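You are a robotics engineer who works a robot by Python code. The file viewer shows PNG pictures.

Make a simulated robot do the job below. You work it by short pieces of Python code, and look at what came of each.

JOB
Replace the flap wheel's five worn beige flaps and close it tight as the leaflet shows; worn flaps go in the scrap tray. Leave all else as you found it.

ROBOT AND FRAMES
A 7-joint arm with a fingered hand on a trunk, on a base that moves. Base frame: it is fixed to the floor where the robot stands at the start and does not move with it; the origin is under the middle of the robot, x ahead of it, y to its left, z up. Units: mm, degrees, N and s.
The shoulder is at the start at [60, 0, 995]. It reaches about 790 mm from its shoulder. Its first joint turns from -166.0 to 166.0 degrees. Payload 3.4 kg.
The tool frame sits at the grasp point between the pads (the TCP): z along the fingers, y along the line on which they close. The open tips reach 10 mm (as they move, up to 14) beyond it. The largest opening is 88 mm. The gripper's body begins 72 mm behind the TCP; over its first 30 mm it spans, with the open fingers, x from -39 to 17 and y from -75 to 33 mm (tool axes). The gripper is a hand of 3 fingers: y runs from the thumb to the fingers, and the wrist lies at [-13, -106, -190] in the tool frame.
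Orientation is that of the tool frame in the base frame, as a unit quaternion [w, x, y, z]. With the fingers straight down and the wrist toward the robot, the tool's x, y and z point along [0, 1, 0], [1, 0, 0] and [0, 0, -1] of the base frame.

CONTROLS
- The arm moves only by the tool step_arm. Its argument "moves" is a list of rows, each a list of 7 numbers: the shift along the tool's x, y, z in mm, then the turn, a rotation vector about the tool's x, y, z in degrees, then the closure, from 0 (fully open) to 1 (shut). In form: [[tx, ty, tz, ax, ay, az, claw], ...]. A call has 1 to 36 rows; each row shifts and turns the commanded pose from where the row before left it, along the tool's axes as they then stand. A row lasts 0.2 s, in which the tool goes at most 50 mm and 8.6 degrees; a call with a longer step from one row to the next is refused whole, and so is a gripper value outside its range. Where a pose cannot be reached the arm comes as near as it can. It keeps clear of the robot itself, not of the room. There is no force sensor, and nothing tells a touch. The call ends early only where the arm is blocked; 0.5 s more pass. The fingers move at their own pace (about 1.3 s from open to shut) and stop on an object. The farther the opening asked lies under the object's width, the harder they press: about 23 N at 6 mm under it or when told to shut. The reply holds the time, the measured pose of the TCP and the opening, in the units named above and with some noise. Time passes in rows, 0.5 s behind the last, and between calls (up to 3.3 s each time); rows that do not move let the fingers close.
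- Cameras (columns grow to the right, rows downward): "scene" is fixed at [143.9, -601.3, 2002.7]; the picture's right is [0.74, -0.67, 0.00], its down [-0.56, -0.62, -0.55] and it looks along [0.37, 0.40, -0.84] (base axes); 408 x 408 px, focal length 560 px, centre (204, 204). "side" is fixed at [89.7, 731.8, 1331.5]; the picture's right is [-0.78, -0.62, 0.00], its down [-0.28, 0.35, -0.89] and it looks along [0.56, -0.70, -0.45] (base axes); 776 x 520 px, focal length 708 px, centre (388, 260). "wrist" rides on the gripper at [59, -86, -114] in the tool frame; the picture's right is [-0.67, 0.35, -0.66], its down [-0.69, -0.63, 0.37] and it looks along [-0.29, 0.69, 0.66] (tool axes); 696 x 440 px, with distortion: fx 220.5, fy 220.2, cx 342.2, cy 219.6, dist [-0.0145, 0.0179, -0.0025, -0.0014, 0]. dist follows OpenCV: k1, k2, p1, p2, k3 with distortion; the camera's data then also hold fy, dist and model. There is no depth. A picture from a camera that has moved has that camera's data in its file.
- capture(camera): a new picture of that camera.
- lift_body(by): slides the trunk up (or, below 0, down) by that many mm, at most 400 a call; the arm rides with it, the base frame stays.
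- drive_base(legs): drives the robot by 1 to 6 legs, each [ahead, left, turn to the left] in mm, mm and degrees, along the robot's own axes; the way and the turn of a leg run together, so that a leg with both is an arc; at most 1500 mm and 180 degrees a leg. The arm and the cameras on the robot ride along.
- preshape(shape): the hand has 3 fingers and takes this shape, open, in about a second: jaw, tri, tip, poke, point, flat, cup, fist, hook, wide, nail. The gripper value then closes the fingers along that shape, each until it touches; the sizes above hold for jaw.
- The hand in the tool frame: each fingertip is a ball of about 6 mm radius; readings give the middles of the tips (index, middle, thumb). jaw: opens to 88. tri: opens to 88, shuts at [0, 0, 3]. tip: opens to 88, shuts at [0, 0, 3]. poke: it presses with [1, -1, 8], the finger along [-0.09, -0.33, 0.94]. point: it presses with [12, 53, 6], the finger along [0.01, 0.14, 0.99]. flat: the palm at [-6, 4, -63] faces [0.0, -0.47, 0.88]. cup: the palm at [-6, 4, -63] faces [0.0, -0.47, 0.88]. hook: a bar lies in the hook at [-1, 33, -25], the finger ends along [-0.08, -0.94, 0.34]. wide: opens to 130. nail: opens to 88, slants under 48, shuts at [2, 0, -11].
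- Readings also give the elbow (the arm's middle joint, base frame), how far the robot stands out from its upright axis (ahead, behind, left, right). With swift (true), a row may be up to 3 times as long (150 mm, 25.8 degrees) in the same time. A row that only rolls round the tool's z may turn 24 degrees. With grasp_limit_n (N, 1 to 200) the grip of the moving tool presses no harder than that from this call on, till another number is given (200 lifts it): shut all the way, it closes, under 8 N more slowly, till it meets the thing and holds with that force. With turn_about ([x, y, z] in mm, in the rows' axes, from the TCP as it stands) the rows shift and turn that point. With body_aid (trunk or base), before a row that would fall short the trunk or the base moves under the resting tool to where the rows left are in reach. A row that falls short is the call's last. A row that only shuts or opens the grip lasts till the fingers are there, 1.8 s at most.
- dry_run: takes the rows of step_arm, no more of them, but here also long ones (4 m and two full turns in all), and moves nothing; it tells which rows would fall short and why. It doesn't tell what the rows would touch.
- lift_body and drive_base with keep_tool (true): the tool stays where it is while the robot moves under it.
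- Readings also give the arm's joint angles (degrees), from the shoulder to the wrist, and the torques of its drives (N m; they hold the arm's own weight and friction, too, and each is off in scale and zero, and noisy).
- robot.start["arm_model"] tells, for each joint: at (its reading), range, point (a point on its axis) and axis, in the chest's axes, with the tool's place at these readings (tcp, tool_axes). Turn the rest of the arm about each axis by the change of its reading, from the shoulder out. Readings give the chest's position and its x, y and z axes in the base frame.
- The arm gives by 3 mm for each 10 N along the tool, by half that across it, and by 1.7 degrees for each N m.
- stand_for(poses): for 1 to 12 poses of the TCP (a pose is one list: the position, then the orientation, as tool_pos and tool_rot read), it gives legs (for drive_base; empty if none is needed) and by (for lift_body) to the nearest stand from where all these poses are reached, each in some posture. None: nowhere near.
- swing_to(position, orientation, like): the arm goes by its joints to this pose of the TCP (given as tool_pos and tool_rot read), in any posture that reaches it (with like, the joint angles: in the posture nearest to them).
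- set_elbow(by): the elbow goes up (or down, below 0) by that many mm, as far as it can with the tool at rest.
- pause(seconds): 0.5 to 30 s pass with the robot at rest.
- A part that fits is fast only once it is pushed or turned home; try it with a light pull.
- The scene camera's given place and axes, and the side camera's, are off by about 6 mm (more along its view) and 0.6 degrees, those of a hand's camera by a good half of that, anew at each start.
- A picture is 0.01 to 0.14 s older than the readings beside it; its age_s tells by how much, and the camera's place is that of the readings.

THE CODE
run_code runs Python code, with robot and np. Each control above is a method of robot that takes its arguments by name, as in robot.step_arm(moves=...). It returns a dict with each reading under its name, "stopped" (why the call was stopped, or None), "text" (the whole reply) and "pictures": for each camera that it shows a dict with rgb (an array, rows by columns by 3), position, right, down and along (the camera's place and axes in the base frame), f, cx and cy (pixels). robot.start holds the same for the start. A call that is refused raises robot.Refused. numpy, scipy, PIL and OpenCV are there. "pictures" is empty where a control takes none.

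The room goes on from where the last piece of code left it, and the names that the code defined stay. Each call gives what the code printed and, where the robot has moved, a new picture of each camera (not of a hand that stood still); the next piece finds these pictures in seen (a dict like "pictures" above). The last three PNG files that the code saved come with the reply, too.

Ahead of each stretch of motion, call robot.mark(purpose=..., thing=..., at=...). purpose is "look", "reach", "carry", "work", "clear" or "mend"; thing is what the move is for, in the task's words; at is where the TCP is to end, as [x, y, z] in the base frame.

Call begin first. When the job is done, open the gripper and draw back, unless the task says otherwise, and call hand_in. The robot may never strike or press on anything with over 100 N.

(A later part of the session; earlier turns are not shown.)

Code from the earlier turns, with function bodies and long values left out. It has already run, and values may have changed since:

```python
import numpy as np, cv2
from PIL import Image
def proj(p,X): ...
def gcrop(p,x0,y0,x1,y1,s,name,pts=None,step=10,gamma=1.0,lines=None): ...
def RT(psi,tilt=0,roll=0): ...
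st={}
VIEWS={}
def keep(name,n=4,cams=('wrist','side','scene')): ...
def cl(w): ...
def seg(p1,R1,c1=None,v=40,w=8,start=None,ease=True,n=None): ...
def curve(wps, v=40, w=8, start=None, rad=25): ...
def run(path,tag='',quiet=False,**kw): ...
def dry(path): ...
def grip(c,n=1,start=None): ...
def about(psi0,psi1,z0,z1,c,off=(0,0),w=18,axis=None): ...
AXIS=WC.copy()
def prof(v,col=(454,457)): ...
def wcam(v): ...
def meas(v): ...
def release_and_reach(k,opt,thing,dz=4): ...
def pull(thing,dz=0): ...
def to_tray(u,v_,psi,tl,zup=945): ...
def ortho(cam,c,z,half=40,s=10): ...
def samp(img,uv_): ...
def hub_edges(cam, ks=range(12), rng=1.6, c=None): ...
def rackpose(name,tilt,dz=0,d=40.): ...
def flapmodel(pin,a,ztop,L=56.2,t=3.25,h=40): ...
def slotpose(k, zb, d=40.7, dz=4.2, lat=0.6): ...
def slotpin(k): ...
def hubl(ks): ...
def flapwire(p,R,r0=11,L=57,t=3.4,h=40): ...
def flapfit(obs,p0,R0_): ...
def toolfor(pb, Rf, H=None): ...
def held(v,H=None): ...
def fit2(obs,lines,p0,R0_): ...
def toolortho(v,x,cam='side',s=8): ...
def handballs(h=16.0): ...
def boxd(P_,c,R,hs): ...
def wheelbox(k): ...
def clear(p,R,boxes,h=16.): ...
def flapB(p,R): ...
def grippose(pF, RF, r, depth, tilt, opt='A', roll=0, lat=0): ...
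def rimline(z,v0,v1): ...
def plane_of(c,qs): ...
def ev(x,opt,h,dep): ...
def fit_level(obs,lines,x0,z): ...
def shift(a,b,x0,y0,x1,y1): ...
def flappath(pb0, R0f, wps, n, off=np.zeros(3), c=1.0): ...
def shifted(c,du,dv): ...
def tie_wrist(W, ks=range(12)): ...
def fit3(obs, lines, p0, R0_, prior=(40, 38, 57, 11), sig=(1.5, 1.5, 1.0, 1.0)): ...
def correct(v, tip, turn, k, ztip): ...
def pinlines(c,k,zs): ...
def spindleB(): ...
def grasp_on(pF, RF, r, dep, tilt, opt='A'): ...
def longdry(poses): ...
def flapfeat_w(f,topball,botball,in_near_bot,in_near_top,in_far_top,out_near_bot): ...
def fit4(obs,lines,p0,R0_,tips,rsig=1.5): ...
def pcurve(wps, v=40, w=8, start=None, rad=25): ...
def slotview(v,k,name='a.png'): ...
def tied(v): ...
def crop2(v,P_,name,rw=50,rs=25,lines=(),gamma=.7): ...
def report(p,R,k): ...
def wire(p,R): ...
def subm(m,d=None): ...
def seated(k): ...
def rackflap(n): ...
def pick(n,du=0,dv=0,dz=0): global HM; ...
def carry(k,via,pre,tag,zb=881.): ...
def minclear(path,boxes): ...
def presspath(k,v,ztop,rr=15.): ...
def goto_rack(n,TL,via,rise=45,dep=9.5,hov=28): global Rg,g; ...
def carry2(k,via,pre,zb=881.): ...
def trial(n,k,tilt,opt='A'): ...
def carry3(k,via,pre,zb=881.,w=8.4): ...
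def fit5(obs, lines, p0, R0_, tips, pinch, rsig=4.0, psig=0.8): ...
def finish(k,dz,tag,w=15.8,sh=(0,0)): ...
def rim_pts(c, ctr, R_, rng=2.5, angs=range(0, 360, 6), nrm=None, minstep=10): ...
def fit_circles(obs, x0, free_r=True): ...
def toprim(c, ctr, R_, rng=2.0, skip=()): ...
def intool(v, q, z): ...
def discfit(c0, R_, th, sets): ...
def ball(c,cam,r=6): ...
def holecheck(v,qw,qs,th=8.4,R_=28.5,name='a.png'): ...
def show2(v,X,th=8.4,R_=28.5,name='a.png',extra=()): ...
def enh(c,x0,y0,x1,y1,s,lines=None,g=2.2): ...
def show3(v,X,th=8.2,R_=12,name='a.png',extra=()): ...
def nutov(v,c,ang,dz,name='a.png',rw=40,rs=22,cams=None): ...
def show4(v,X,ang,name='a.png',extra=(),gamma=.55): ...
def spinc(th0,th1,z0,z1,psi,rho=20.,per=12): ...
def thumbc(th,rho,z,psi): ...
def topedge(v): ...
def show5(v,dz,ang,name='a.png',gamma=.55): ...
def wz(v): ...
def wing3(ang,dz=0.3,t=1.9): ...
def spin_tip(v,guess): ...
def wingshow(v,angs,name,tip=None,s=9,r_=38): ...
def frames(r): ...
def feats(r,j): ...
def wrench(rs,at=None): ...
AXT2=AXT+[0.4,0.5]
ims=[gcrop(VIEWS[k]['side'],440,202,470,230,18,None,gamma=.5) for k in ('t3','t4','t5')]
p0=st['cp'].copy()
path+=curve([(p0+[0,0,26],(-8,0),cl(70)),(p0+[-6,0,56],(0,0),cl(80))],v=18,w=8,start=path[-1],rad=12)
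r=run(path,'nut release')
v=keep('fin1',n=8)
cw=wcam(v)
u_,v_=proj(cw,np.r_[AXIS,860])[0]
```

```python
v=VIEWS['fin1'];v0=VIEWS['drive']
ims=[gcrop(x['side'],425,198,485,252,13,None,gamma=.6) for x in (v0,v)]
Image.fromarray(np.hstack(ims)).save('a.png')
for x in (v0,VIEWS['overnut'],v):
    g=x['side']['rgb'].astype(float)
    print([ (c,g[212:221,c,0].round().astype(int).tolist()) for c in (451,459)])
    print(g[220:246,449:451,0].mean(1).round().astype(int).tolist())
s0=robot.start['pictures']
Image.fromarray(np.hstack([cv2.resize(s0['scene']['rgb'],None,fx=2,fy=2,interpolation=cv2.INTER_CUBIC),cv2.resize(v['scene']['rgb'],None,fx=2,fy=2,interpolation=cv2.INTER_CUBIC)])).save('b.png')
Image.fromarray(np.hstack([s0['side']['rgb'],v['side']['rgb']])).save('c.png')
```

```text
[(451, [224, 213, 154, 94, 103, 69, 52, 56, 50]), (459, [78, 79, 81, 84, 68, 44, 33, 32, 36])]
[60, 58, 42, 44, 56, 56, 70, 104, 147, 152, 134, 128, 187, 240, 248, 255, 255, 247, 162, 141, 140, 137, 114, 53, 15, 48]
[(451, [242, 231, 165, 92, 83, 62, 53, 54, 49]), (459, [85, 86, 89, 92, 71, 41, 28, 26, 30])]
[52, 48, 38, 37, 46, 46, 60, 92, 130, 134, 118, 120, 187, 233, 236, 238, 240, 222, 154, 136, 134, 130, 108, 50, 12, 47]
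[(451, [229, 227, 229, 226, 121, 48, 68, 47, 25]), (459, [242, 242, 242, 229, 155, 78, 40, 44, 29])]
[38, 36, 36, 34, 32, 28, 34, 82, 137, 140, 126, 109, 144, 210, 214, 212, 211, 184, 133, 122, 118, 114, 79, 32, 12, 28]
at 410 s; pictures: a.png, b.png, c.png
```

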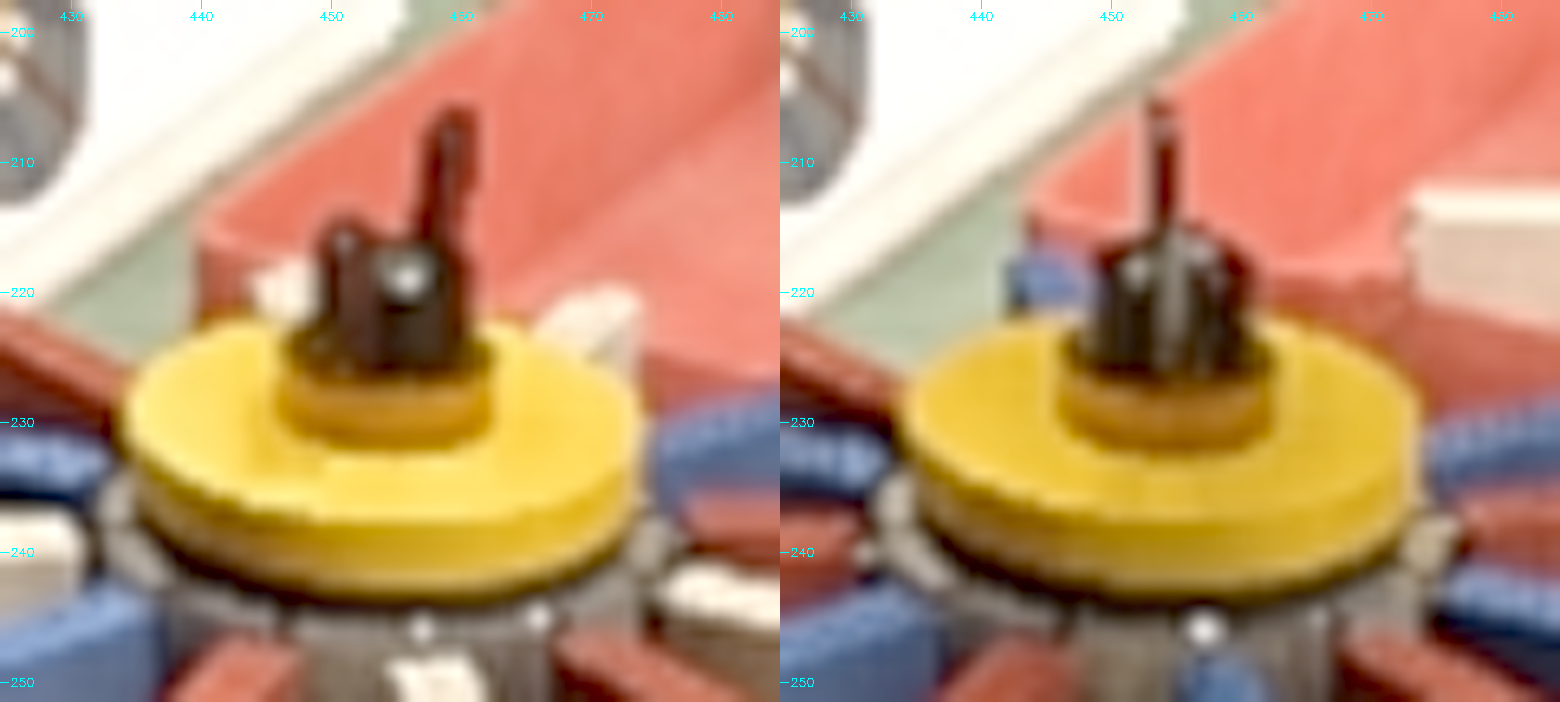

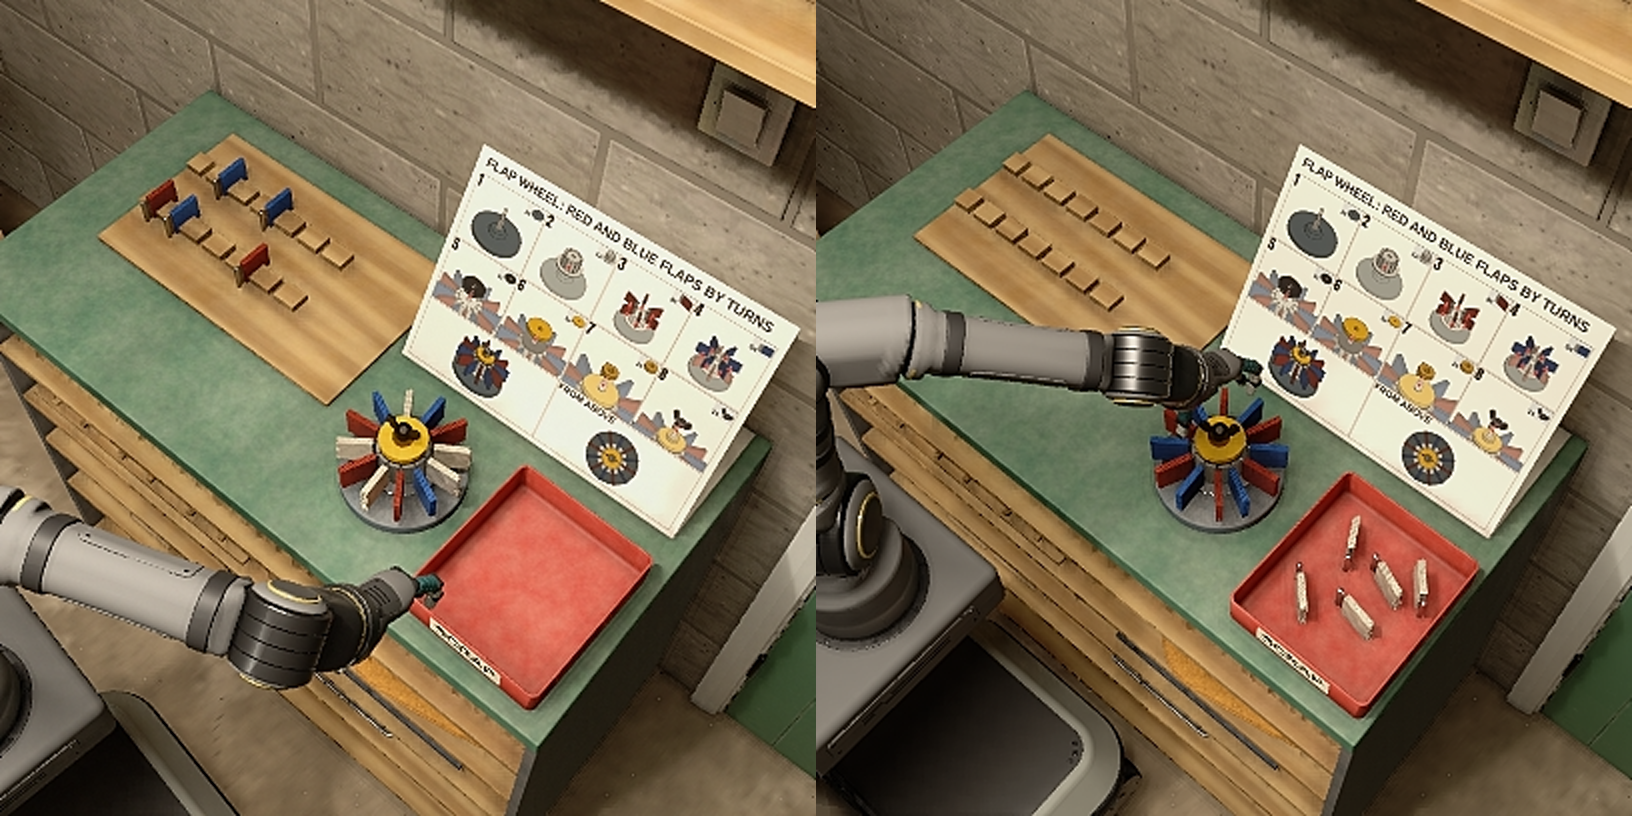

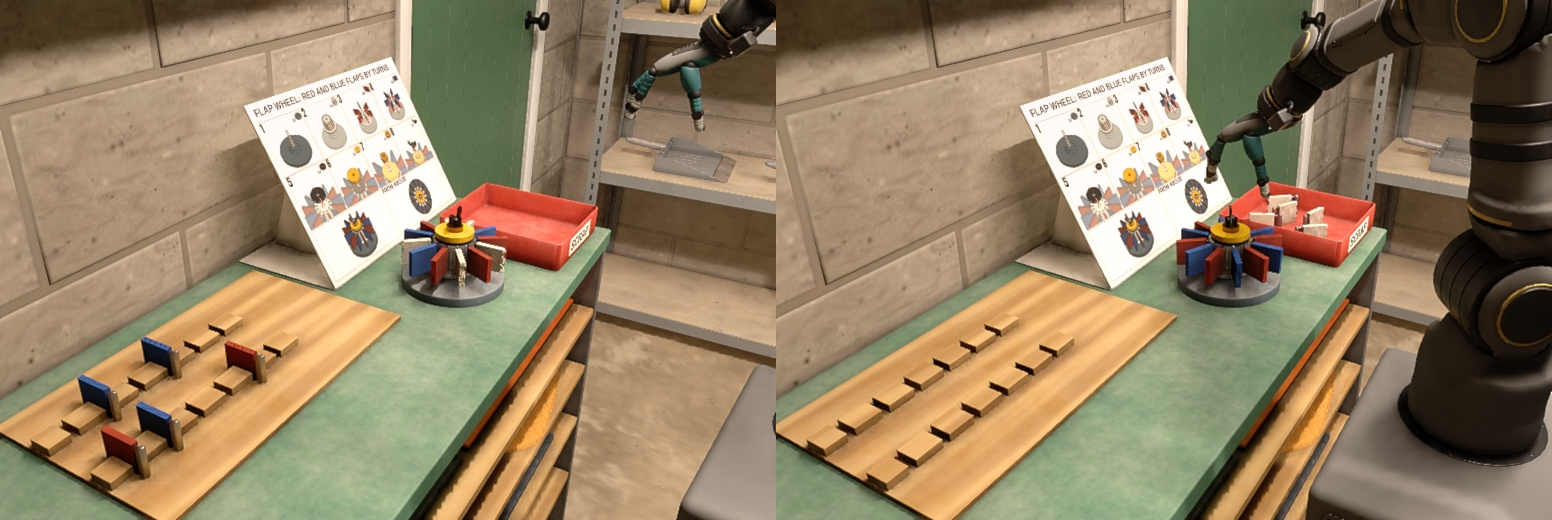

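```python
tg=np.array([555.,-110.,1050.])
robot.mark(purpose='clear',thing='flap wheel',at=list(tg))
path=seg(tg,RT(7.6),0.,v=30)
dry(path)
r=run(path,'draw back')
v=keep('fin2',n=6)
gcrop(v['scene'],150,170,340,370,5,'a.png',gamma=.8);
```

```text
every row is in reach
fingertips at the last pose, as now bent (base frame): [[602.0, -100.0, 1046.0], [605.0, -114.0, 1045.0], [511.0, -117.0, 1047.0]]
t 412.1 pos [ 558.2 -111.9 1049.1] ypr [ 7.46  0.41 -0.05] w 88.1 | dev [ 3.2 -1.9 -0.9] rot [-0.4  -0.11 -0.14] | stopped: None
   q [-28.0, -16.1, -62.7, 105.7, 8.9, 51.7, -41.3] tq [-0.48, -0.92, 1.25, -4.99, 0.15, -0.4, 0.01] tips [[4.8, 48.9, 1.5], [-9.4, 49.6, 2.6], [0.8, -49.5, 1.0]]
at 412 s; pictures: scene, wrist, side, a.png
```

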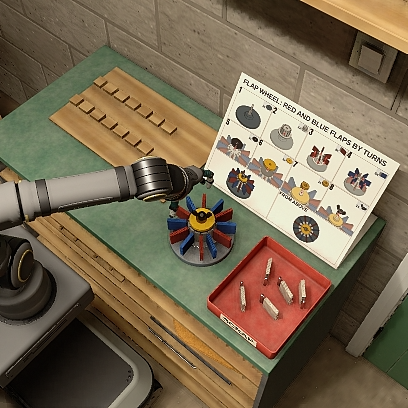

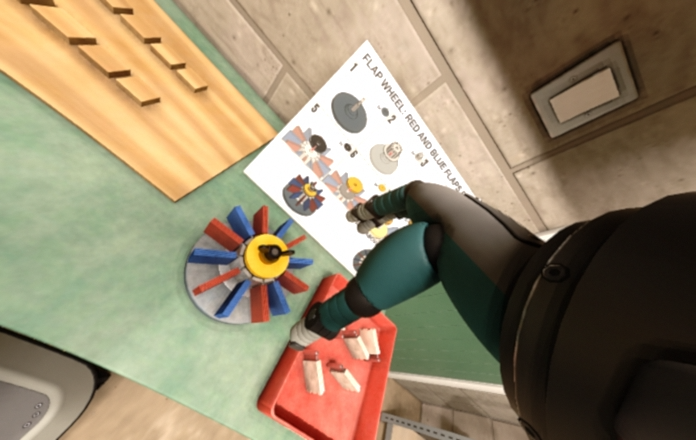

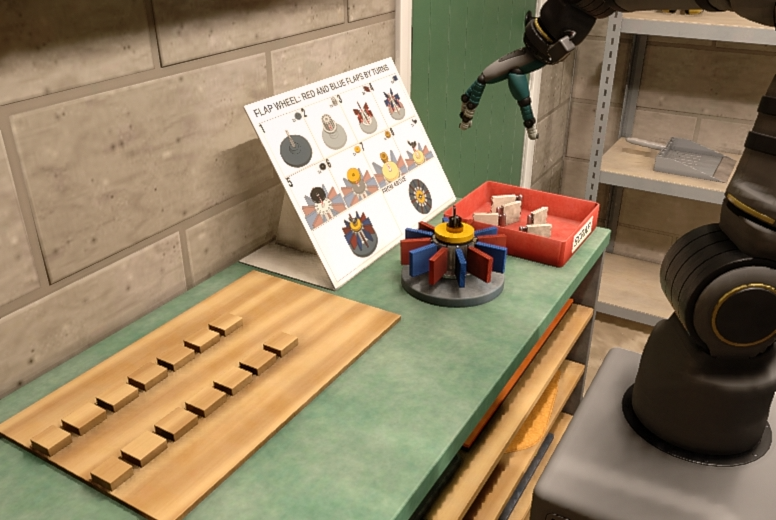

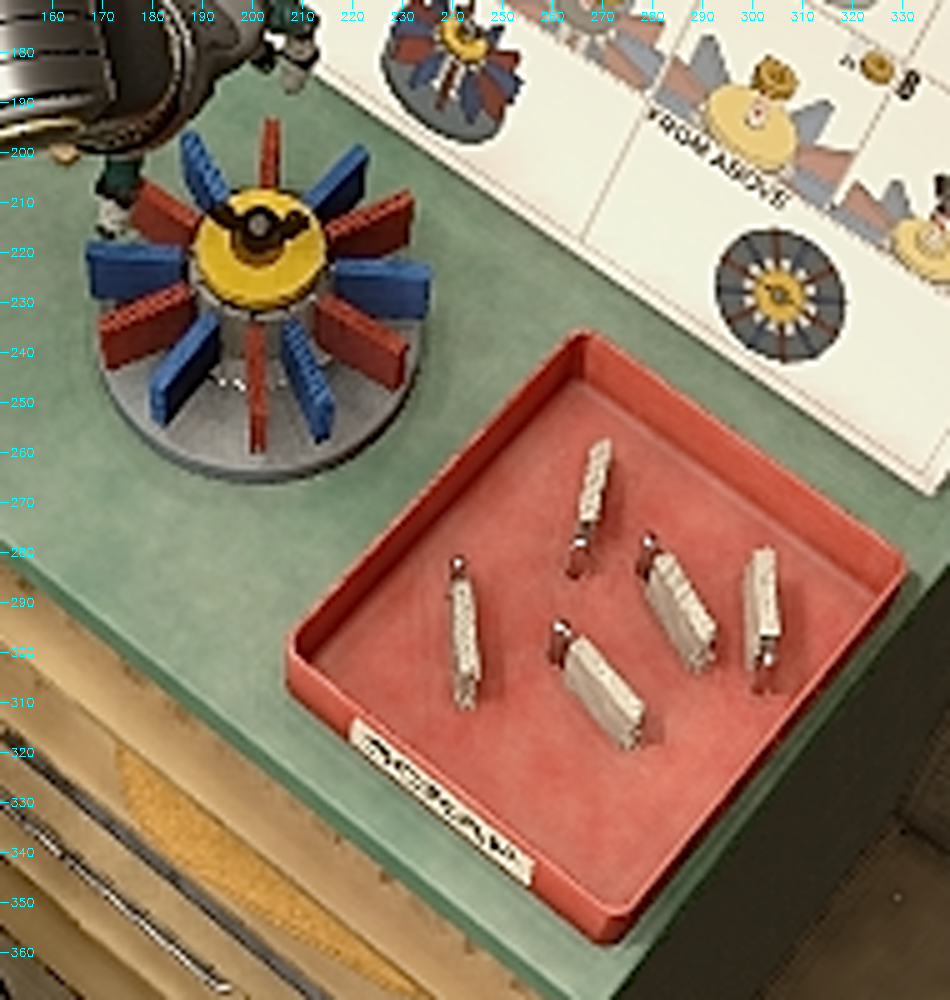

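Request:
hand_in()

```text
Handed in.
```

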